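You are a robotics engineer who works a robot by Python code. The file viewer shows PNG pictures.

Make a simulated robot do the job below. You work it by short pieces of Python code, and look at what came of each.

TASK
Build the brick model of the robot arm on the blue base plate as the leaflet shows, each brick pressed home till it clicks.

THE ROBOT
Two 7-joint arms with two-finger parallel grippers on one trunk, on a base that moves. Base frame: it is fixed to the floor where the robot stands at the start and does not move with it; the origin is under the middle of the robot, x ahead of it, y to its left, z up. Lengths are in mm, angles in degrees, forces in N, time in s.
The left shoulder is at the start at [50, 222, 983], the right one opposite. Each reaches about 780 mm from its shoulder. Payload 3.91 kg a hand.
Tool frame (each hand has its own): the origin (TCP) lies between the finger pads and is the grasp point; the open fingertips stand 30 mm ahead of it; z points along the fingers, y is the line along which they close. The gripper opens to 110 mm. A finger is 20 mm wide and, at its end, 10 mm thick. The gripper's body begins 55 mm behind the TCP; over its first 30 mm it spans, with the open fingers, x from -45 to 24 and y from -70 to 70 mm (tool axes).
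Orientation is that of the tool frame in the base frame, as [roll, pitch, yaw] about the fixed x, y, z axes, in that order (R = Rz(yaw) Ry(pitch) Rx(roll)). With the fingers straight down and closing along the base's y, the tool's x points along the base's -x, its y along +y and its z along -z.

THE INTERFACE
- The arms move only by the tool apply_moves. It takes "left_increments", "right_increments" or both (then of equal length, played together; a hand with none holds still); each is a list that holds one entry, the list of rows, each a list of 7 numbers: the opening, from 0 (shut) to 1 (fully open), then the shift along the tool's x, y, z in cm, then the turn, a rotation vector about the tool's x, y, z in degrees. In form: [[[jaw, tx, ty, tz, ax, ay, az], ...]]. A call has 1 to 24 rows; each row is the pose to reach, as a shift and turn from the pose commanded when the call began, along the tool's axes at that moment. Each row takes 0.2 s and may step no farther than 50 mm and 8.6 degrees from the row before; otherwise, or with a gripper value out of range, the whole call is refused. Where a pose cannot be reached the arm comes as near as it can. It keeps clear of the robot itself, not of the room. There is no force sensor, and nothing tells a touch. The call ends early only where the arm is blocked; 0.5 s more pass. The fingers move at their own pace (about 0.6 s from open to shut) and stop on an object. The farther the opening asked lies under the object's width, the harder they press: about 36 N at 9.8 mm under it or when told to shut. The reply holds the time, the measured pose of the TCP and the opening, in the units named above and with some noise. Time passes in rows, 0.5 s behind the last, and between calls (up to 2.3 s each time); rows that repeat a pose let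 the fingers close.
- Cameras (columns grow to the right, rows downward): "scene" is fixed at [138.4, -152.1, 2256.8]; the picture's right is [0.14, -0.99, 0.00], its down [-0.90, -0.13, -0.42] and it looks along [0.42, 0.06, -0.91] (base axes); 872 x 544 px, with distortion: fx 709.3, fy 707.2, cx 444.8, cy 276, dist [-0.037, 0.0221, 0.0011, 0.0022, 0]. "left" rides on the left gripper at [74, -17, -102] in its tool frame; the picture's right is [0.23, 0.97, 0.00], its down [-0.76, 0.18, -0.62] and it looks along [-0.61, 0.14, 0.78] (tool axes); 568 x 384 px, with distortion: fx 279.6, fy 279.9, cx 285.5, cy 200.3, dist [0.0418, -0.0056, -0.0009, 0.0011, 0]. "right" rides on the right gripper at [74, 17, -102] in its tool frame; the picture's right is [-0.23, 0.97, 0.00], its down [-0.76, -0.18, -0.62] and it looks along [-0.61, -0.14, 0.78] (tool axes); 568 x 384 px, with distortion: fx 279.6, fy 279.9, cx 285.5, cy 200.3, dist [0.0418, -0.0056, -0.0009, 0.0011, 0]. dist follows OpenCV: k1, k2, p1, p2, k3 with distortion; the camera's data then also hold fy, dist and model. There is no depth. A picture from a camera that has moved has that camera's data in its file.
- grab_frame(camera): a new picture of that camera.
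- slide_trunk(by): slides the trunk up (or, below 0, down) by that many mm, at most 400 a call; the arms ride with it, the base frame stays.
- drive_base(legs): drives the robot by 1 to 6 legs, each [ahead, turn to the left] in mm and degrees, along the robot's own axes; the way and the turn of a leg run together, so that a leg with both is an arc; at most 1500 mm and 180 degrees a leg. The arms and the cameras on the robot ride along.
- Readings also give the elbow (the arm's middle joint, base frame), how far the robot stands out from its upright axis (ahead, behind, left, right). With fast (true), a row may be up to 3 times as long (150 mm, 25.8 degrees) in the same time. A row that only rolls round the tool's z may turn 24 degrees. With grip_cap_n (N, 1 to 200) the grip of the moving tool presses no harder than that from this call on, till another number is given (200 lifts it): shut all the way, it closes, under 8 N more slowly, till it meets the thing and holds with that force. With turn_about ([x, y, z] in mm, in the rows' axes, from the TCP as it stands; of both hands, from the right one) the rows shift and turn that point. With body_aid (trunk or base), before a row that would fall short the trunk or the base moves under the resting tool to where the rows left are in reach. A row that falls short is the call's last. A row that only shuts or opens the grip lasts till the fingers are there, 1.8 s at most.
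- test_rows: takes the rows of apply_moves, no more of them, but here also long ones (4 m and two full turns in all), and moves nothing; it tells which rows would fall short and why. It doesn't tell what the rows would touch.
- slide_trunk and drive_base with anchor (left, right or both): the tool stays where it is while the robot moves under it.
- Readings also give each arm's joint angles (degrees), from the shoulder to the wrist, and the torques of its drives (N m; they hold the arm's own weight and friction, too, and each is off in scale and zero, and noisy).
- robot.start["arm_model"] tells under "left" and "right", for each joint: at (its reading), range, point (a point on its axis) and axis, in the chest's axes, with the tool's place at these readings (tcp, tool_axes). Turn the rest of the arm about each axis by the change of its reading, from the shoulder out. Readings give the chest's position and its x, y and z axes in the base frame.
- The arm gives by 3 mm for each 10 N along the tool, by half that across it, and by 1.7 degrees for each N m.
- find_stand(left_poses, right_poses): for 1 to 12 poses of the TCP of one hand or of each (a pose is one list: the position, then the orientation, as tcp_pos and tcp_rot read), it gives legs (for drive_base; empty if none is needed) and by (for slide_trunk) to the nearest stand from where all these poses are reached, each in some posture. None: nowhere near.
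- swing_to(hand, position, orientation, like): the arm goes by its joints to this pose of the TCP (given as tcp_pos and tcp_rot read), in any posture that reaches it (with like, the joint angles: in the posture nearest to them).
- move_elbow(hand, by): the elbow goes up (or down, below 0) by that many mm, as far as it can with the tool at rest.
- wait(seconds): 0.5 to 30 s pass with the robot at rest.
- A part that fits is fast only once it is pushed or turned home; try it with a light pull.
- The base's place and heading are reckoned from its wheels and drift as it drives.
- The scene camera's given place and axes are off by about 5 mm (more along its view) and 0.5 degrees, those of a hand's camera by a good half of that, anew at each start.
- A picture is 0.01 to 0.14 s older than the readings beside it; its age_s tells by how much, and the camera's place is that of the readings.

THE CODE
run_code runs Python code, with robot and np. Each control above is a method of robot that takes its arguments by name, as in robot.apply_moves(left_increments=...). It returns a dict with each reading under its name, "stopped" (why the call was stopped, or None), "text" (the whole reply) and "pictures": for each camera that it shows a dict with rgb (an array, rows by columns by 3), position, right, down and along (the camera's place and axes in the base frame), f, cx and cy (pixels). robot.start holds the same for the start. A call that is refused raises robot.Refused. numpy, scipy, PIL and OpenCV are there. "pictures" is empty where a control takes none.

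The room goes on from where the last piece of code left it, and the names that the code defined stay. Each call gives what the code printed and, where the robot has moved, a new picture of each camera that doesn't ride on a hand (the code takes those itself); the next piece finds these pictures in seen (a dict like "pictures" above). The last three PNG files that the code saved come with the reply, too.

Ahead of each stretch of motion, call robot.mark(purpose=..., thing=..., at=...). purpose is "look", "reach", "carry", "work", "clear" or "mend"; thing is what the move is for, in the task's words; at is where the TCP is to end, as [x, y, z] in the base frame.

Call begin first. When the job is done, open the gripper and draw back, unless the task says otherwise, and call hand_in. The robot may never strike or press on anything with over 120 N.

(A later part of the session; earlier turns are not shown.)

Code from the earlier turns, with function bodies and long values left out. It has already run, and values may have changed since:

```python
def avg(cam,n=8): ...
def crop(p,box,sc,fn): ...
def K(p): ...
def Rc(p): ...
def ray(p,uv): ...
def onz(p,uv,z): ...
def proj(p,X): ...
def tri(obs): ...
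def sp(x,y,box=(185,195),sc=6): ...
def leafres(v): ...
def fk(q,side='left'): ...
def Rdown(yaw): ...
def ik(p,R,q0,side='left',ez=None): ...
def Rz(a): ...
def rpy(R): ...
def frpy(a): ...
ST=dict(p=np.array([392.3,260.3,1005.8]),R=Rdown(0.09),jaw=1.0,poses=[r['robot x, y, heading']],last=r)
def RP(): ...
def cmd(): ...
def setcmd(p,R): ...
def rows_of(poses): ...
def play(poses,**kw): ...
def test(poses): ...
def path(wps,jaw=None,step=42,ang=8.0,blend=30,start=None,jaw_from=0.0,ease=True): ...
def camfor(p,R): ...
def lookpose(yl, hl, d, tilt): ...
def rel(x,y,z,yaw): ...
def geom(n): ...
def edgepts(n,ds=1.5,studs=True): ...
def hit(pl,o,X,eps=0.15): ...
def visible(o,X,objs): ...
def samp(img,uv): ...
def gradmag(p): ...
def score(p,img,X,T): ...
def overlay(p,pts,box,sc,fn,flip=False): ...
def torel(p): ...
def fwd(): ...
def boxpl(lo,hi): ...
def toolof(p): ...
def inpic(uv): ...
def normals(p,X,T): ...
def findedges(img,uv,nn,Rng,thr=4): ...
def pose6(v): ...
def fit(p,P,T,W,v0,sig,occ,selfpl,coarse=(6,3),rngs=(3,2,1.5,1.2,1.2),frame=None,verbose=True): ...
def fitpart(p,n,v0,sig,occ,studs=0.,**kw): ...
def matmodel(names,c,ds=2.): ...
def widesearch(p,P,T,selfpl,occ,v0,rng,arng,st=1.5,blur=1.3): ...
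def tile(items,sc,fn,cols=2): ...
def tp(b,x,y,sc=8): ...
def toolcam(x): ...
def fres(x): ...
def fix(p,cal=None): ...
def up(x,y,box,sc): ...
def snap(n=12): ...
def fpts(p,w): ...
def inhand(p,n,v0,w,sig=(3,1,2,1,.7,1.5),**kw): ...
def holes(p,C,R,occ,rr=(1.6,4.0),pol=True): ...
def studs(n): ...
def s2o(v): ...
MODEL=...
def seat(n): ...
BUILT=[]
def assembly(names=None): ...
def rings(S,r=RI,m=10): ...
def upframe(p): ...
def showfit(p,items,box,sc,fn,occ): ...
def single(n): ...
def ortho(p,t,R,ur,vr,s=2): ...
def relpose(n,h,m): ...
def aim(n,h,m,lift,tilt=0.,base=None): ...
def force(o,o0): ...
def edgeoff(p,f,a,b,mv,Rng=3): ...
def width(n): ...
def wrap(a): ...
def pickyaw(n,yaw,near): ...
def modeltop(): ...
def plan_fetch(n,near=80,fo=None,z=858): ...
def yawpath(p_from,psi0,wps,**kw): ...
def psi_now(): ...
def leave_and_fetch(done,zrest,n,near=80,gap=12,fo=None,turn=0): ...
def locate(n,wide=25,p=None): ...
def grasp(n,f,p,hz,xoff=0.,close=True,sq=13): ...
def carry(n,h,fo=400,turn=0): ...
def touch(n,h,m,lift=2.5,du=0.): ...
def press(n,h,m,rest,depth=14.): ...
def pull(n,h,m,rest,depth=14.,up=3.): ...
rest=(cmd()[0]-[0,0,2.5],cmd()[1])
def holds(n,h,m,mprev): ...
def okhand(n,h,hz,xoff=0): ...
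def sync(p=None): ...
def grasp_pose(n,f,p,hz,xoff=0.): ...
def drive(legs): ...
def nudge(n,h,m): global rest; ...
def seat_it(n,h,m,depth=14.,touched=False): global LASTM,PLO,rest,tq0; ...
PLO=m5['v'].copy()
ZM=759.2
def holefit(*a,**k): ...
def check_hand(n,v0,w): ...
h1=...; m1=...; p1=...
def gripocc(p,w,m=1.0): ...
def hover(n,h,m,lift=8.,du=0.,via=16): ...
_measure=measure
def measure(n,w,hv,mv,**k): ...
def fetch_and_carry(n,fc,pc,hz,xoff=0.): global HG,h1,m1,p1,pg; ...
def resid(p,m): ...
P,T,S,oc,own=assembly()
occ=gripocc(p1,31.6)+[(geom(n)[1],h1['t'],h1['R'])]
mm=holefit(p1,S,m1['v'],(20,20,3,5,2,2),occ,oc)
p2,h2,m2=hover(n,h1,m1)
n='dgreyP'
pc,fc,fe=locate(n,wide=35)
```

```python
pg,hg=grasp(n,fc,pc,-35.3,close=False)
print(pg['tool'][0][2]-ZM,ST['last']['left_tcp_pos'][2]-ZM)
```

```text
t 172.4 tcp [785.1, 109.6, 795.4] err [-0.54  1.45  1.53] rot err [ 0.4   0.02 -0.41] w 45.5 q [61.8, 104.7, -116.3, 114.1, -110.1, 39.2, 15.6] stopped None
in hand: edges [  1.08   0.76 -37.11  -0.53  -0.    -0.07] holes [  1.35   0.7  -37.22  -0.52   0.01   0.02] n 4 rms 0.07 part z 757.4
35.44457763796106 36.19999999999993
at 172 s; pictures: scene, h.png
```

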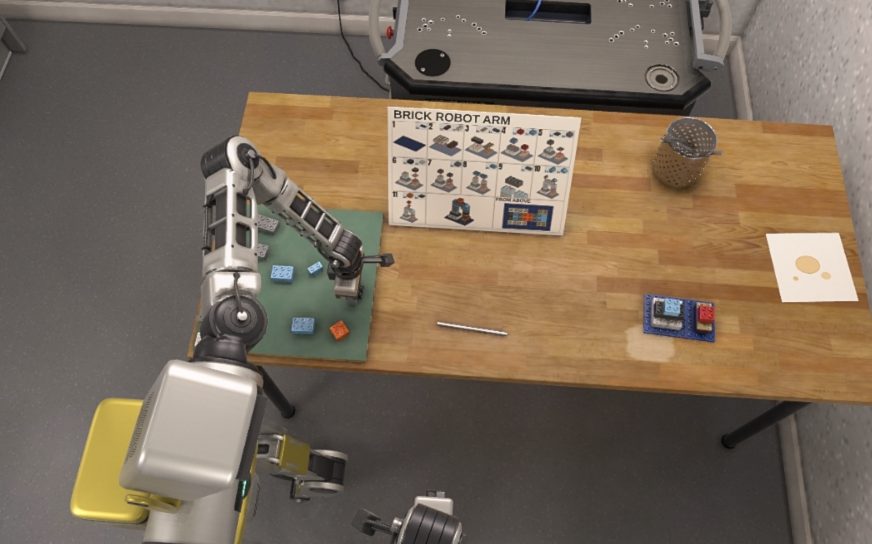

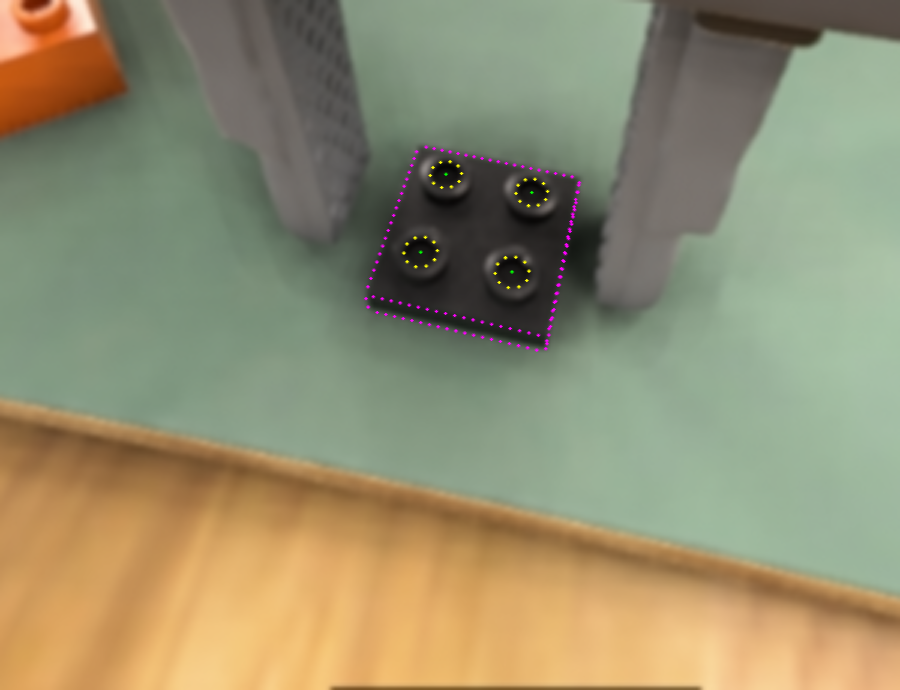

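```python
def close_thin(n,hg,pg,dz):
    global HG
    g,Rg=grasp_pose(n,hg,pg,-34);g[2]=cmd()[0][2]-dz;j=ST['jaw']
    play([(g,Rg,j),(g,Rg,j),(g,Rg,(width(n)-13)/110)])
    p,HG=check_hand(n,[0,0,-34,MODEL[n][3],0,0],width(n));print(p['tool'][0][2]-ZM,ST['last']['left_tcp_pos'][2]-ZM)
close_thin(n,hg,pg,2.7)
if okhand(n,HG,-34.2):
    carry(n,HG);p1,h1,m1=measure(n,width(n),HG['v'],PLO,wide=28)
```

```text
t 173.5 tcp [785.2, 107.6, 791.7] err [-1.23  0.29  0.53] rot err [ 0.3   0.11 -0.39] w 30.6 q [61.7, 104.1, -116.4, 113.4, -109.9, 38.9, 15.1] stopped None
in hand: edges [ -1.17  -0.54 -34.17   0.91   0.    -0.04] holes [ -0.75  -0.61 -33.8    0.36   0.09   0.  ] n 4 rms 0.21 part z 759.1
33.73157234511166 32.5
carry dgreyP drive 555 rel [400.   465.03 867.2 ] rows 8
t 175.5 tcp [780.4, -125.2, 867.5] err [-3.36  0.01  0.3 ] rot err [ 0.3  -0.1  -0.56] w 30.6 q [72.1, 75.7, -94.7, 88.8, -94.3, 68.1, 9.5] stopped None
t 178.8 base [328.8, -315.2, -86.2] tcp [814.8, -681.4, 866.7] [-179.8, 0.2, -90.9] stopped None
hand [ -0.8   -0.53 -33.71   0.21   0.14   0.03] n 4 rms 0.20 | plate [ 825.53 -630.81  747.2   -90.22    0.07   -0.04] n 23 rms 0.19 
  rel [  1.74 -11.64  34.31] [ 0.26  0.28 -0.42]
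at 179 s; pictures: scene, h.png, l.png
```

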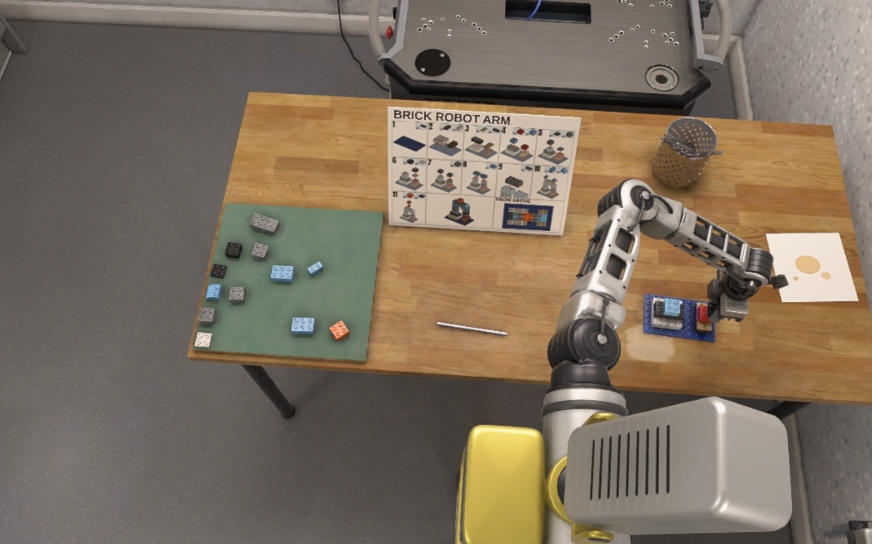

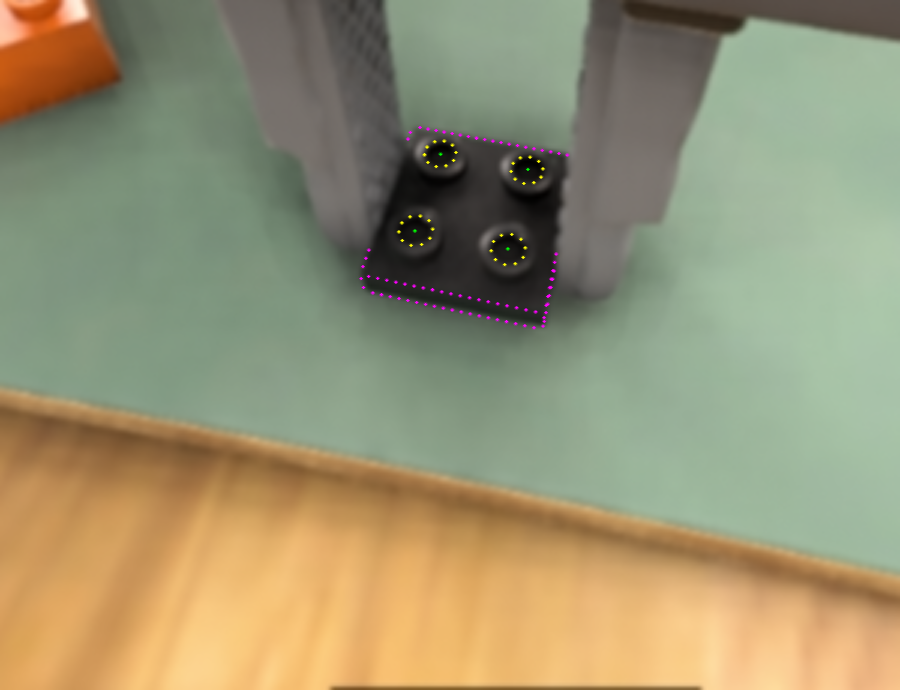

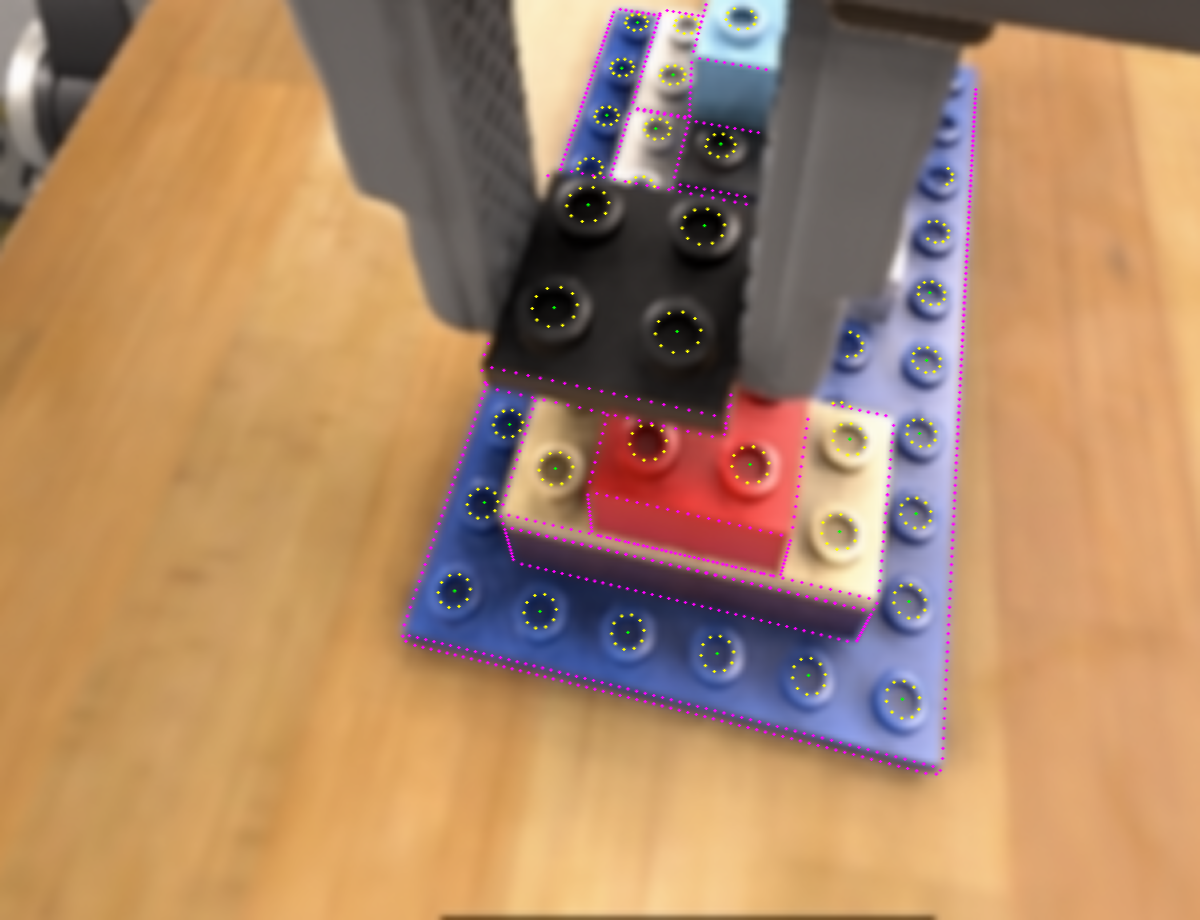

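```python
occ=gripocc(p1,31.6,.3)
hf=holefit(p1,studs(n),h1['v'],[3,2,1,2,8,8],occ,frame=upframe(p1));print(hf['v'],hf['rms'],hf['sd'])
ef=fitpart(p1,n,hf['v'],[3,2,1,2,8,8],occ,frame=upframe(p1),coarse=None);print(ef['v'],ef['rms'],ef['sd'])
g=dict(p1);g['rgb']=255*(np.clip(p1['rgb'],0,255)/255)**.55
showfit(g,[(*single(n),hf)],(240,110,350,200),10,'h.png',occ)
crop(g['rgb'][::-1,::-1],(568-350,384-200,568-240,384-110),10,'l.png')
```

```text
[ -0.64  -0.08 -33.41  -0.42   2.4    0.27] 0.04956937118498301 [0.45 0.2  0.61 0.34 0.85 0.81]
[ -1.05  -0.11 -33.9   -0.56   3.51  -0.04] 0.3907785761697738 [0.4  0.25 0.68 0.57 1.3  0.79]
at 179 s; pictures: h.png, l.png
```

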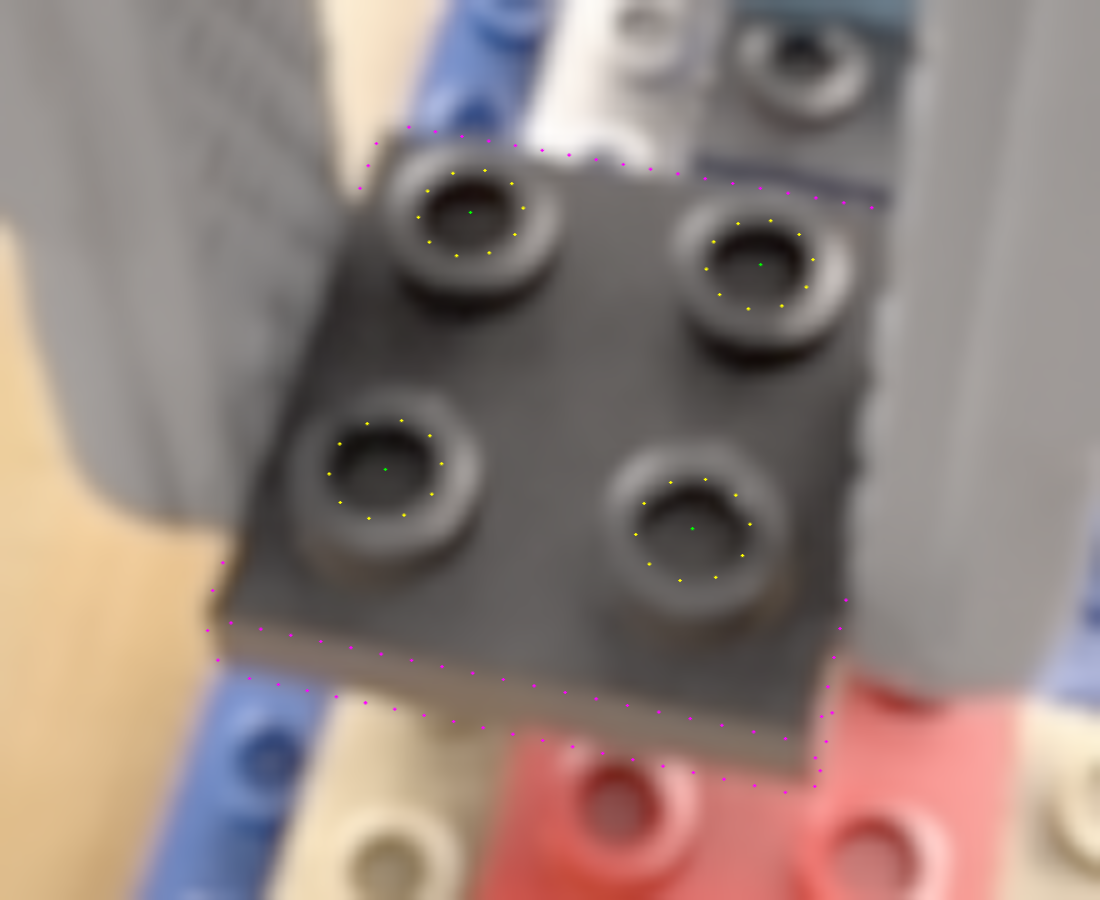

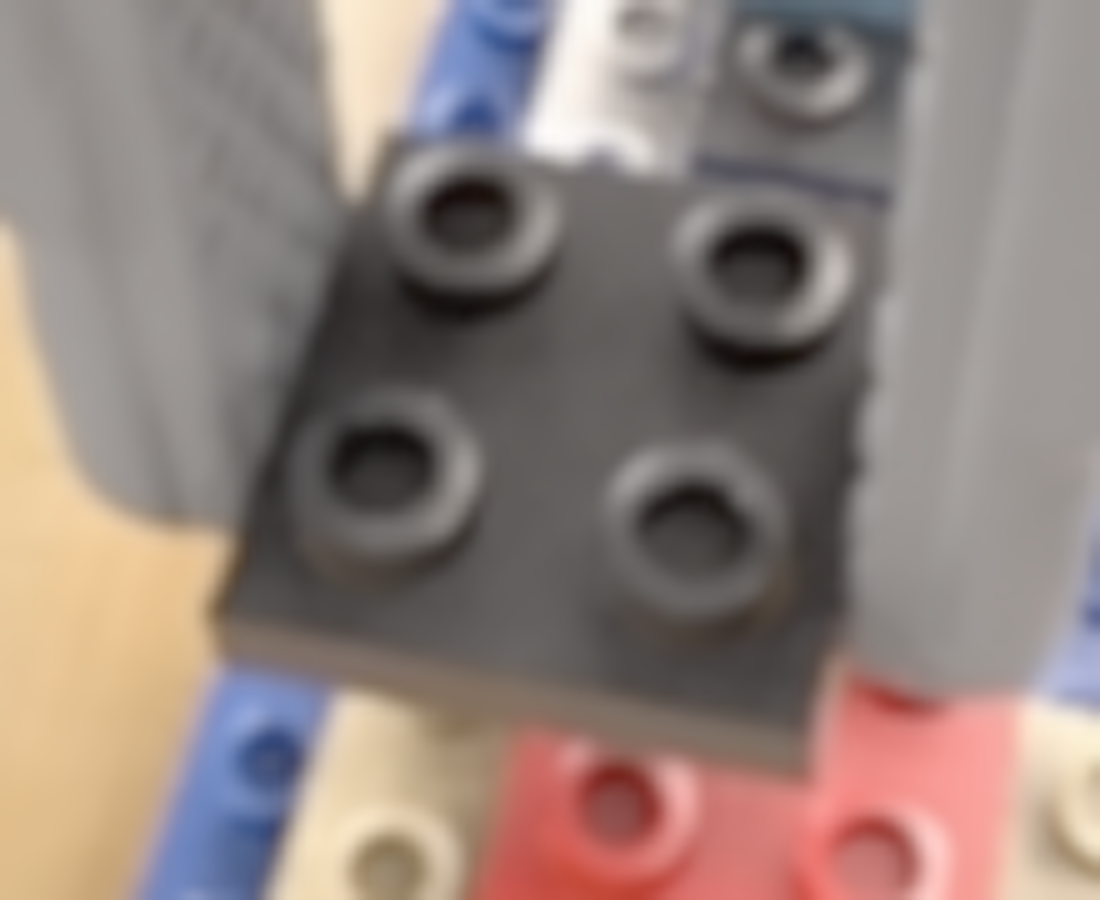

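```python
HG=hf
_measure.__defaults__=((20,20,3,5,.15,.15),(3,.4,.5,.5,2.,.3),None,0)
p1,h1,m1=measure(n,width(n),HG['v'],m1['v'],p=p1)
p2,h2,m2=hover(n,h1,m1)
ok=seat_it(n,h2,m2,depth=15)
```

```text
hand [ -0.62  -0.05 -33.36  -0.45   2.51   0.27] n 4 rms 0.04 | plate [ 825.54 -630.8   747.19  -90.22    0.07   -0.04] n 23 rms 0.19 
  rel [  1.93 -11.16  34.66] [ 2.63  0.5  -1.07]
t 180.5 tcp [825.2, -680.3, 839.4] err [-0.79 -0.8  -0.64] rot err [ 0.2  -0.2  -0.63] w 30.6 q [68.7, 74.4, -95.6, 85.0, -93.9, 63.7, 8.1] stopped None
hand [ -0.66  -0.04 -33.45  -0.43   2.6    0.26] n 4 rms 0.04 | plate [ 825.58 -631.24  747.63  -90.22    0.     -0.12] n 13 rms 0.17 
  rel [-0.12 -0.58  6.97] [ 2.67  0.59 -0.04]
t 181.4 tcp [827.3, -678.3, 836.4] err [-0.06  1.4   0.87] rot err [ 0.38 -0.14 -0.57] w 30.6 q [67.9, 74.2, -95.4, 83.5, -91.9, 62.8, 5.9] stopped None
hand [ -0.61  -0.07 -33.4   -0.38   2.45   0.25] n 4 rms 0.01 | plate [ 825.92 -630.88  748.42  -90.28   -0.07    0.01] n 13 rms 0.15 
  rel [-0.25  0.8   3.27] [ 1.35  0.39 -0.07]
t 182.0 tcp [825.7, -679.6, 834.3] err [-0.86  0.43 -1.23] rot err [ 0.28 -0.14 -0.63] w 30.6 q [68.0, 74.2, -95.4, 83.7, -92.1, 62.9, 6.2] stopped None
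hand [ -0.6   -0.04 -33.38  -0.42   2.53   0.26] n 4 rms 0.02 | plate [ 825.92 -630.46  746.88  -90.3     0.01   -0.05] n 14 rms 0.17 
  rel [-0.12 -0.18  3.43] [ 1.37  0.35 -0.07]
t 182.9 tcp [826.0, -678.2, 830.3] err [-1.22 -1.82 12.27] rot err [-0.32 -0.64 -0.53] w 30.6 q [66.9, 73.9, -95.3, 83.0, -92.3, 61.4, 6.1] stopped None
hand [ -0.48  -0.07 -33.14  -0.57   2.05   0.42] n 4 rms 0.13 | plate [ 825.7  -631.4   746.97  -90.27   -0.      0.03] n 13 rms 0.14 
  rel [-0.66 -0.02 -0.42] [ 1.33 -0.13 -0.18]
  force [  1.8    2.3  -26.67] wrist [-0.38 -0.45]
t 183.9 tcp [826.6, -679.0, 834.1] err [ 0.04  1.03 -1.93] rot err [ 0.38 -0.14 -0.63] w 30.6 q [67.5, 74.3, -94.8, 83.6, -92.1, 62.9, 5.9] stopped None
hand [ -0.45  -0.05 -33.08  -0.53   1.97   0.43] n 4 rms 0.10 | plate [ 825.04 -632.51  752.09  -90.32   -0.66   -0.32] n 14 rms 0.18 
  rel [-0.65  0.13 -0.39] [ 1.54  0.73 -0.15]
pull: gap -0.39, model lifted 5.4 HOLDS
at 184 s; pictures: scene, pressed.png, l.png
```

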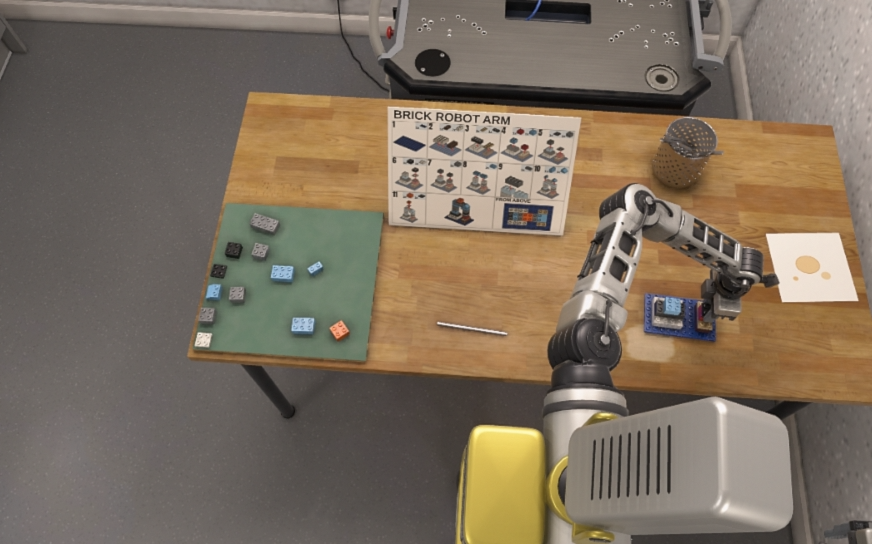

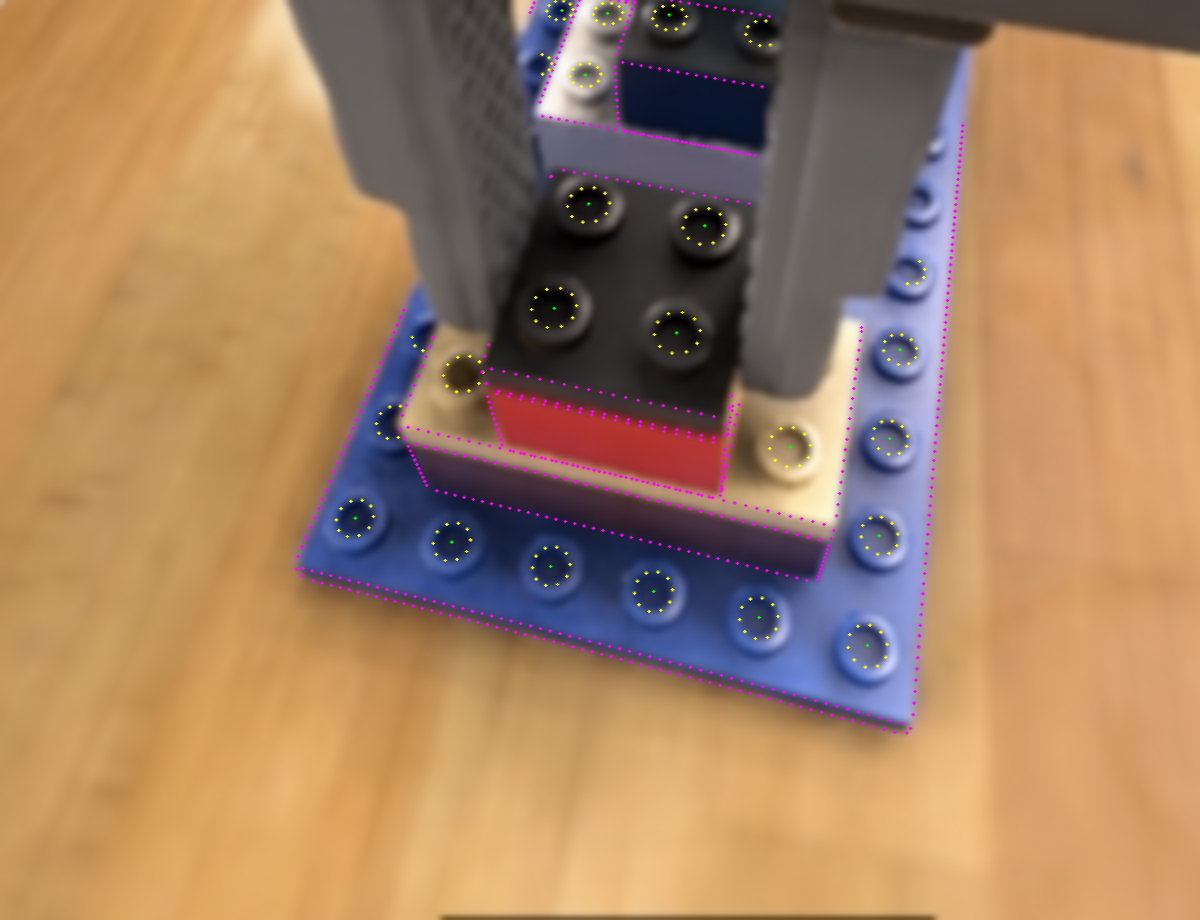

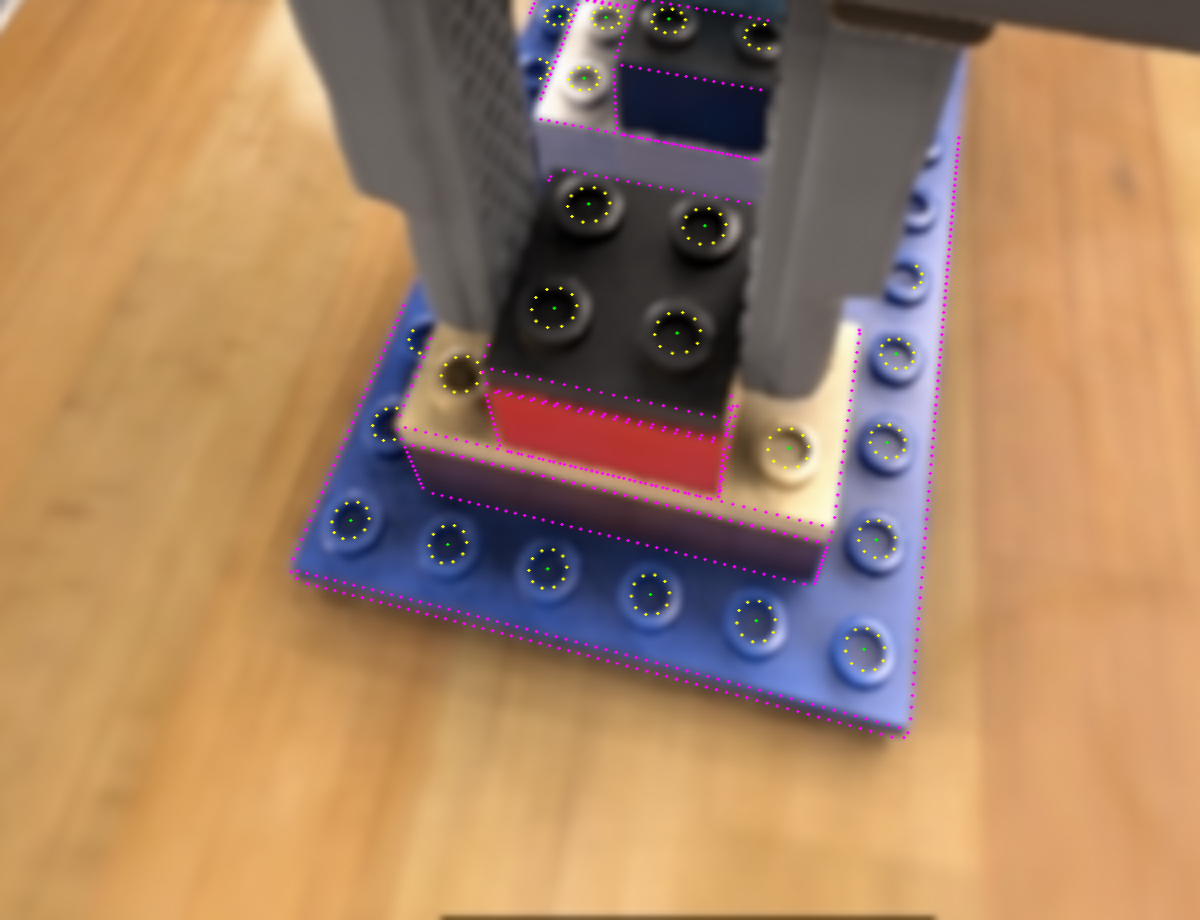

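```python
_measure.__defaults__=((20,20,3,5,.15,.15),(3,1,.5,.5,.15,.3),None,0)
leave_and_fetch(n,rest[0][2],'greyA',near=80,gap=14)
n='greyA';pc,fc,fe=locate(n,wide=35)
```

```text
fetch greyA drive -757 rel [130.   574.01 858.  ] psi 83.6 rows 9
t 184.5 tcp [827.0, -679.5, 833.4] err [0.44 0.55 0.37] rot err [ 0.28 -0.14 -0.63] w 43.8 q [67.2, 74.1, -94.9, 83.3, -92.1, 62.5, 6.0] stopped None
t 186.9 tcp [913.2, -406.6, 858.5] err [3.03 0.67 0.5 ] rot err [ 0.09 -0.11 -0.39] w 45.7 q [65.0, 118.5, -109.0, 104.0, -87.0, 47.5, -28.5] stopped None
t 190.8 base [274.2, 449.1, -86.2] tcp [858.8, 358.2, 859.0] [-179.9, -0.1, -96.6] stopped None
shift [-14.   1.] turn 1.0 | edges [846.47 349.32 759.51 -94.86] rms 0.42 n 159
holes [846.39 349.42 759.21 -95.2 ] n 4 rms 0.03 sd [0.1  0.24 0.67 0.24]
tool [858.91 357.49 858.65] cmd [858.8 358.2 859. ]
at 191 s; pictures: scene, l.png
```

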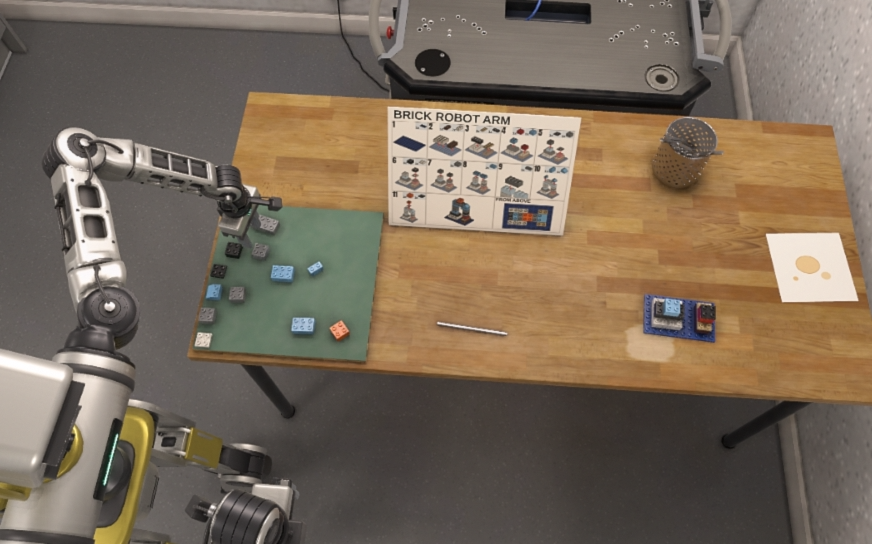

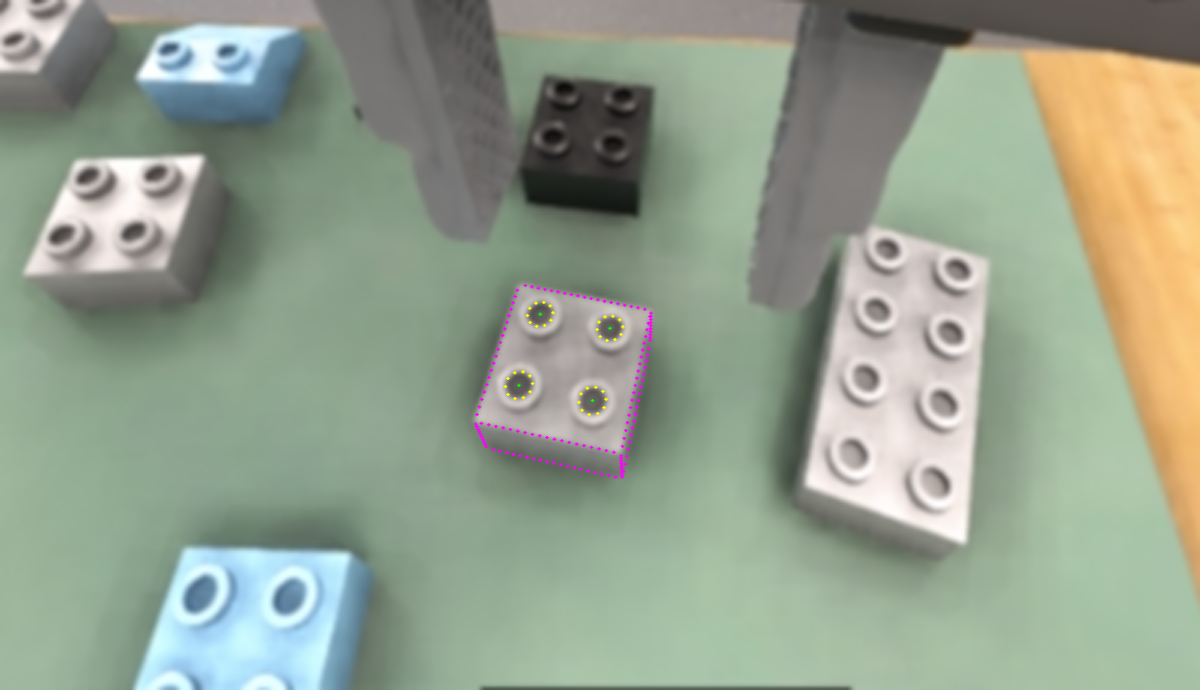

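```python
print(ST['last']['left_elbow'],ST['last']['chest position'])
fetch_and_carry(n,fc,pc,-37)
print(ST['last']['left_elbow'],ST['last']['chest position'])
```

```text
[761.5, 548.9, 1242.2] [275.0, 446.5, 1195.1]
t 192.5 tcp [847.1, 349.7, 797.4] err [ 0.82 -0.43  0.84] rot err [ 0.08 -0.21 -0.24] w 30.7 q [63.3, 108.4, -118.5, 99.5, -89.5, 35.5, -20.7] stopped None
in hand: edges [ -0.75  -0.05 -37.01  -0.24  -0.02   0.08] holes [ -0.79  -0.11 -37.28  -0.05  -0.02   0.09] n 4 rms 0.08 part z 759.7
carry greyA drive 684 rel [400.   480.2  883.28] rows 9
t 195.0 tcp [777.5, 81.1, 882.1] err [-2.35 -0.5  -1.18] rot err [-0.1  -0.1   0.02] w 30.7 q [69.5, 77.5, -88.7, 87.8, -94.0, 71.0, 6.6] stopped None
t 198.8 base [321.2, -220.2, -85.8] tcp [826.0, -582.5, 881.7] [-179.9, -0.2, -90.0] stopped None
hand [ -0.82  -0.15 -37.33  -0.38  -0.04   0.1 ] n 4 rms 0.07 | plate [ 823.06 -627.13  747.17  -89.83   -0.01   -0.45] n 22 rms 0.20 
  rel [-11.69   3.82  34.12] [ 0.02  0.31 -0.61]
[837.3, -310.9, 1167.7] [319.9, -220.0, 1196.5]
at 199 s; pictures: scene, h.png, l.png
```

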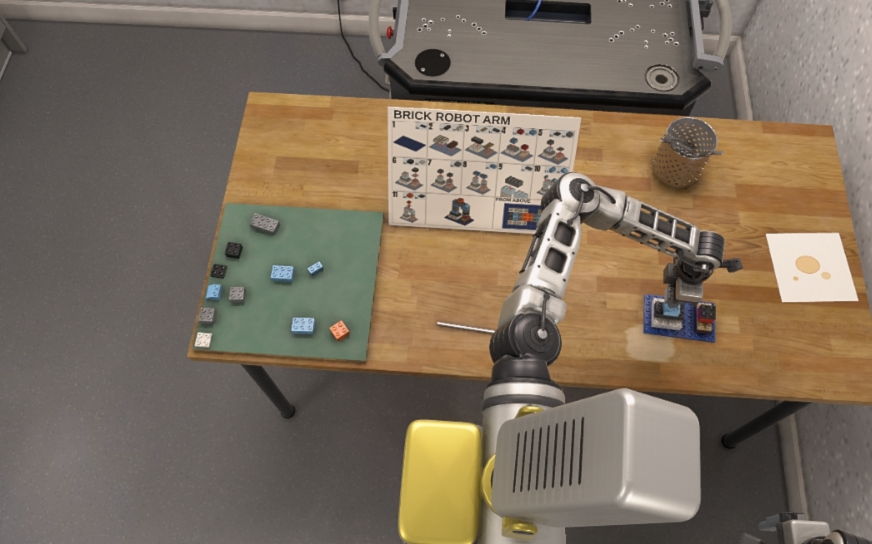

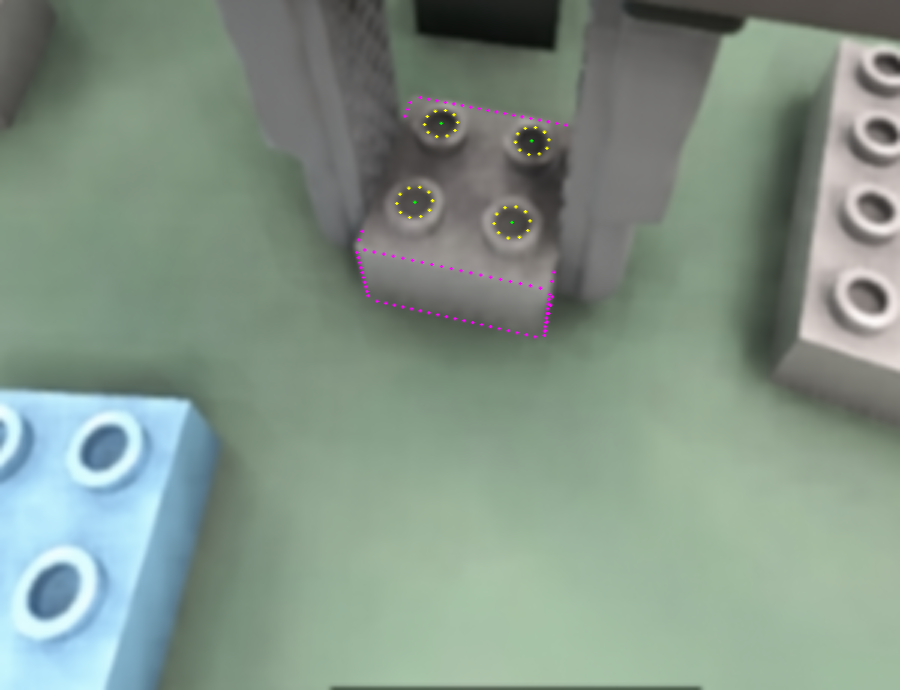

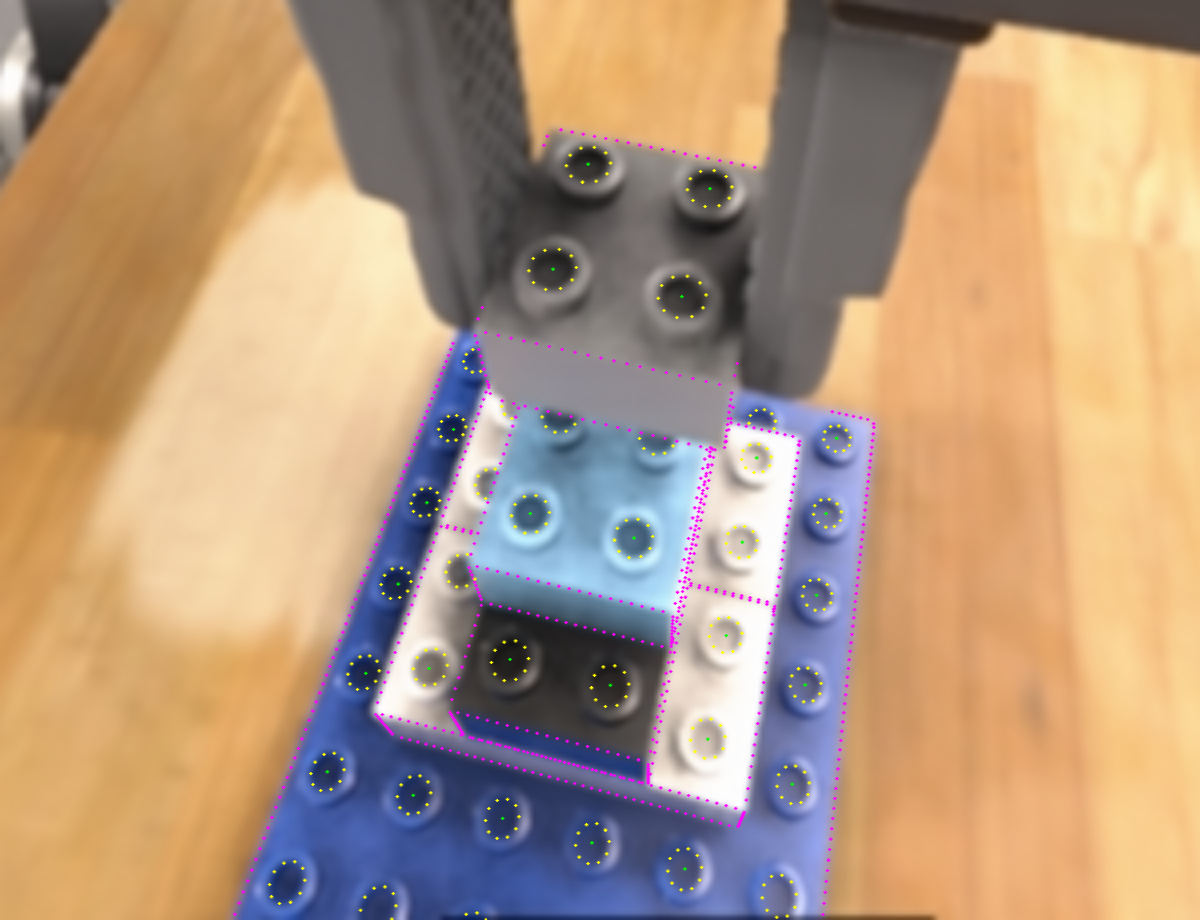

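```python
LOG=[]
_m2=measure
def measure(n,w,hv,mv,**k):
    r=_m2(n,w,hv,mv,**k);LOG.append((n,list(BUILT),*r));return r
LOG.append((n,list(BUILT),p1,h1,m1))
def platefit(p,n,h,m,built):
    P,T,S,oc,own=assembly(built);occ=gripocc(p,width(n))+[(geom(n)[1],h['t'],h['R'])]
    Sp=S[np.array(own)=='plate']
    f=holefit(p,Sp,m['v'],(20,20,3,5,2,2),occ,oc)
    print('plate only',f['v'],f['sd'][4:],f['n'],'%.2f'%f['rms'])
    H=holes(p,S@f['R'].T+f['t'],f['R'],occ+[(pl,f['t']+f['R']@t2,f['R']@R2) for pl,t2,R2 in oc])
    C=f['R'].T@(p['position']-f['t'])
    for k in built:
        i=[i for i in range(len(S)) if own[i]==k and H[i] and H[i]['rms']<.3]
        if i: print('  ',k,len(i),np.median([H[j]['d'][:2] for j in i],0),'tan %.2f'%np.mean((C[0]-S[i,0])/(C[2]-S[i,2])))
platefit(p1,n,h1,m1,BUILT)
p2,h2,m2=hover(n,h1,m1)
ok=seat_it(n,h2,m2,depth=15)
```

```text
plate only [ 823.06 -627.15  746.86  -89.84    0.44   -0.84] [0.38 0.42] 14 0.17
   whiteA 2 [-0.04  0.27] tan 0.38
   whiteB 3 [0.23 0.26] tan 0.22
   black24 2 [0.12 0.33] tan 0.21
   blue22 2 [0.24 0.46] tan 0.33
t 199.8 tcp [823.2, -595.6, 856.3] err [ 0.98 -1.39  0.72] rot err [-0.2  -0.11 -0.19] w 30.7 q [67.0, 73.5, -89.4, 83.4, -94.3, 67.8, 6.7] stopped None
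hand [ -0.8   -0.15 -37.31  -0.32  -0.04   0.09] n 4 rms 0.06 | plate [ 823.6  -626.07  747.    -89.78    0.01   -0.18] n 21 rms 0.20 
  rel [ 0.79 -0.37  8.18] [ 0.1   0.15 -0.07]
t 200.8 tcp [823.3, -594.2, 852.6] err [ 0.68 -0.63  2.7 ] rot err [-0.22 -0.16 -0.26] w 30.7 q [66.5, 73.5, -89.6, 83.3, -94.5, 67.0, 6.7] stopped None
hand [ -0.8   -0.15 -37.31  -0.39  -0.04   0.08] n 4 rms 0.06 | plate [ 822.8  -624.98  747.    -89.8    -0.07   -0.3 ] n 22 rms 0.19 
  rel [-0.04  0.1   3.92] [ 0.14  0.14 -0.16]
t 201.7 tcp [822.7, -593.8, 848.1] err [-0.55 -3.82 15.7 ] rot err [-0.52 -0.26 -0.56] w 30.7 q [65.6, 73.0, -89.5, 82.4, -94.4, 66.0, 6.2] stopped None
hand [ -0.7   -0.12 -37.18  -0.4   -0.04   0.04] n 4 rms 0.07 | plate [ 822.22 -625.68  746.76  -89.69   -0.     -0.26] n 22 rms 0.17 
  rel [-0.07  0.14  0.47] [ 0.14 -0.38 -0.22]
  force [ -0.09  -0.61 -26.  ] wrist [ 0.38 -0.07]
t 202.8 tcp [822.5, -593.3, 851.2] err [-0.12  0.33  0.8 ] rot err [-0.03 -0.05 -0.36] w 30.7 q [66.1, 73.3, -89.2, 83.0, -94.5, 67.2, 6.6] stopped None
hand [ -0.77  -0.14 -37.26  -0.37  -0.03   0.08] n 4 rms 0.06 | plate [ 822.74 -625.52  749.19  -89.8    -0.07   -0.07] n 22 rms 0.17 
  rel [0.03 0.11 0.59] [ 0.1   0.09 -0.2 ]
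pull: gap 0.59, model lifted 2.5 HOLDS
at 203 s; pictures: scene, pressed.png, l.png
```

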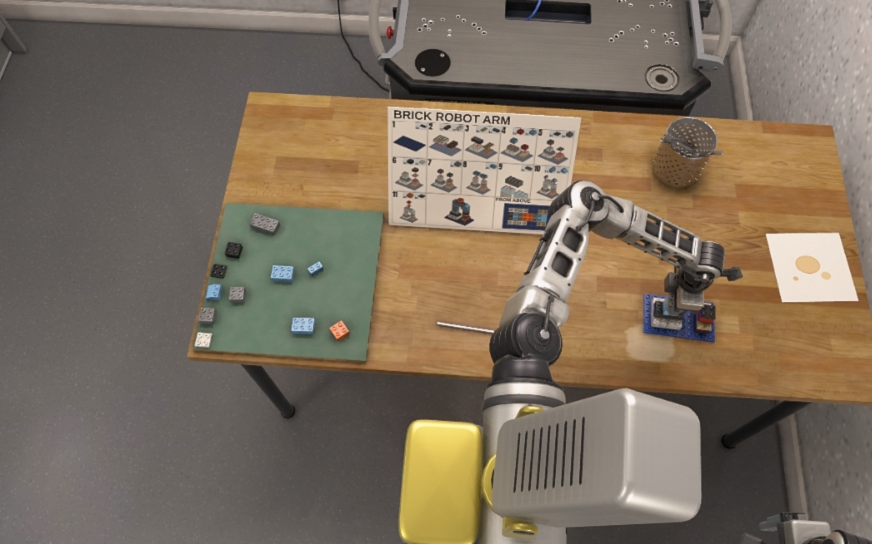

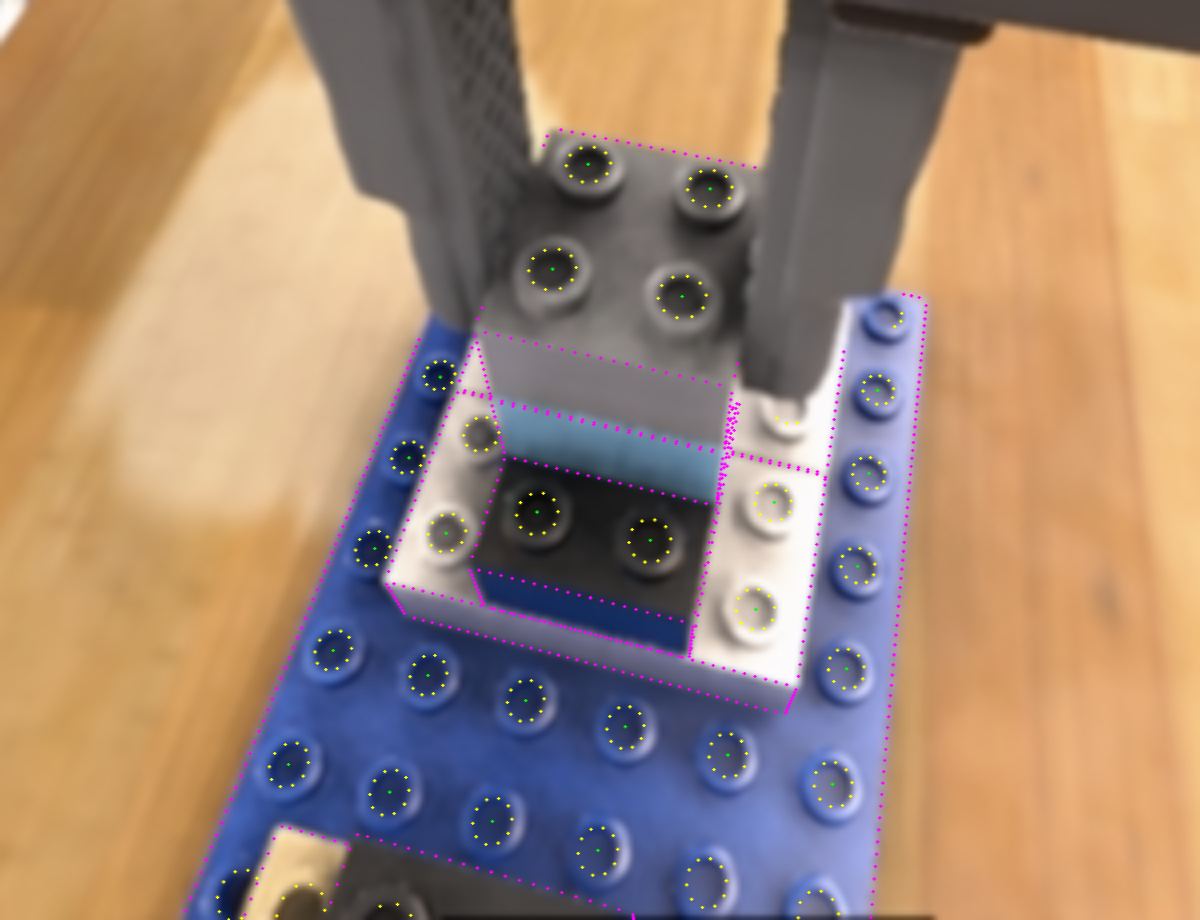

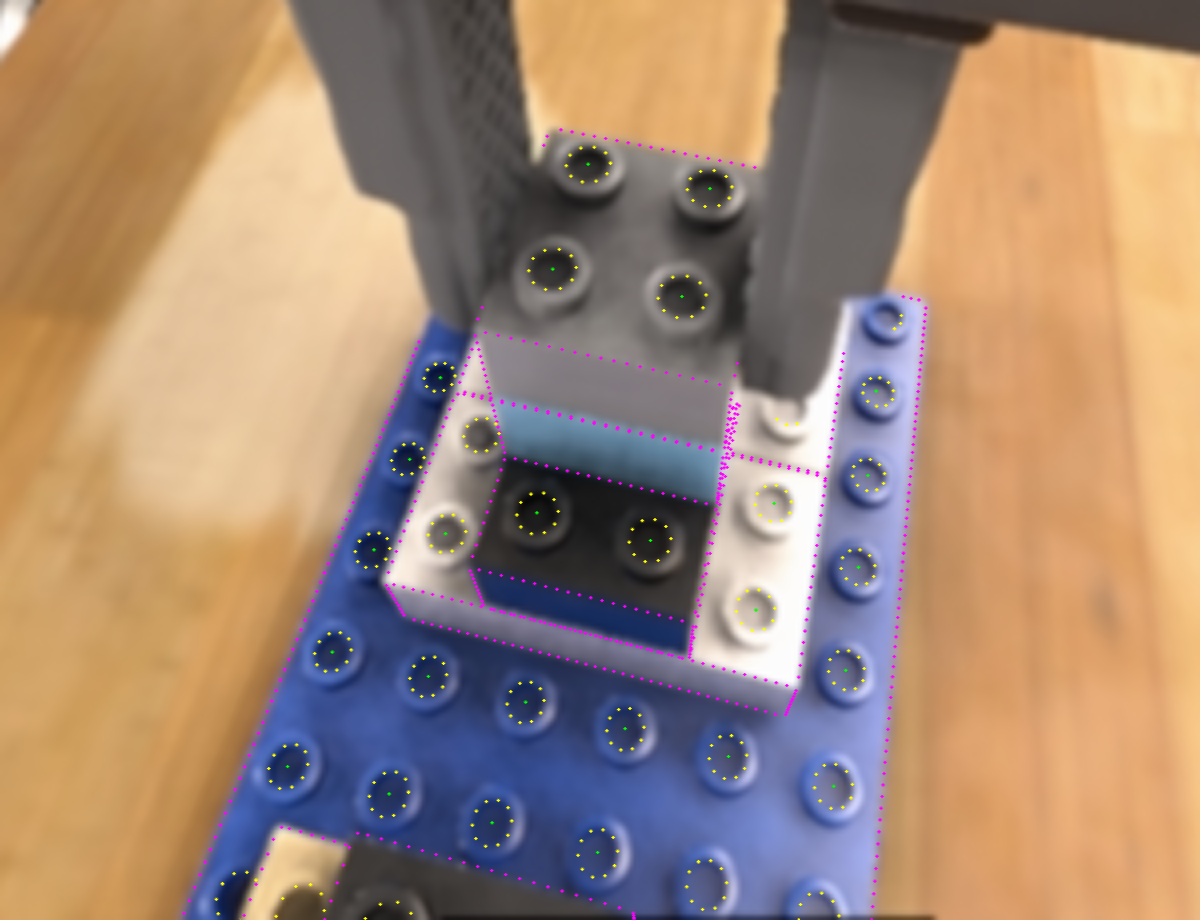

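```python
_holes=holes
def holes(p,C,R,occ,**k):
    out=_holes(p,C,R,occ,**k)
    th=np.linspace(0,2*np.pi,24,endpoint=False);D=np.c_[np.cos(th),np.sin(th),0*th]@R.T
    for i,c in enumerate(C):
        if out[i] and not visible(p['position'],c+4.9*D+R[:,2]*.3,occ[5:]).all(): out[i]=None
    return out
for (nn_,b_,p_,h_,m_) in LOG:
    r_=_m2(n,width(n),h_['v'],m_['v'],p=p_,msig=(20,20,3,5,.3,.3));resid(p_,r_[2])
```

```text
hand [ -0.83  -0.15 -37.35  -0.39  -0.04   0.1 ] n 4 rms 0.07 | plate [ 823.02 -627.16  747.32  -89.81   -0.08   -0.49] n 19 rms 0.15 
  rel [-11.67   3.75  33.99] [ 0.09  0.36 -0.64]
   plate 10 [-0.01 -0.08] [0.07 0.09]
   whiteA 2 [-0.02  0.08] [0.03 0.04]
   whiteB 3 [0.12 0.02] [0.08 0.09]
   black24 2 [-0.11 -0.  ] [0.02 0.02]
   blue22 2 [-0.01 -0.02] [0.02 0.04]
hand [ -0.81  -0.15 -37.33  -0.33  -0.04   0.08] n 4 rms 0.07 | plate [ 823.58 -626.09  747.17  -89.76   -0.05   -0.21] n 19 rms 0.17 
  rel [ 0.8  -0.42  8.02] [ 0.15  0.17 -0.1 ]
   plate 14 [-0.   -0.02] [0.09 0.11]
   whiteB 3 [0.1  0.07] [0.07 0.13]
   black24 2 [-0.16 -0.07] [0.02 0.06]
hand [ -0.78  -0.14 -37.28  -0.4   -0.04   0.07] n 4 rms 0.06 | plate [ 822.77 -625.    747.06  -89.77   -0.17   -0.33] n 19 rms 0.16 
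  rel [0.01 0.04 3.91] [ 0.25  0.18 -0.21]
   plate 14 [-0. -0.] [0.08 0.1 ]
   whiteB 3 [0.03 0.02] [0.08 0.08]
   black24 2 [-0.1   0.03] [0.03 0.09]
hand [ -0.71  -0.12 -37.2   -0.4   -0.04   0.04] n 4 rms 0.07 | plate [ 822.2  -625.69  746.8   -89.67   -0.06   -0.32] n 19 rms 0.12 
  rel [-0.03  0.11  0.45] [ 0.2  -0.31 -0.25]
   plate 14 [ 0.01 -0.01] [0.07 0.05]
   whiteB 3 [0.03 0.06] [0.07 0.09]
   black24 2 [-0.09 -0.04] [0.06 0.06]
hand [ -0.79  -0.15 -37.28  -0.38  -0.03   0.09] n 4 rms 0.05 | plate [ 822.72 -625.52  749.31  -89.78   -0.13   -0.01] n 19 rms 0.13 
  rel [-0.06  0.08  0.42] [ 0.15  0.04 -0.23]
   plate 14 [-0.02 -0.01] [0.07 0.09]
   whiteB 3 [0.02 0.07] [0.05 0.13]
   black24 2 [-0.03 -0.04] [0.01 0.06]
at 203 s; pictures: l.png
```

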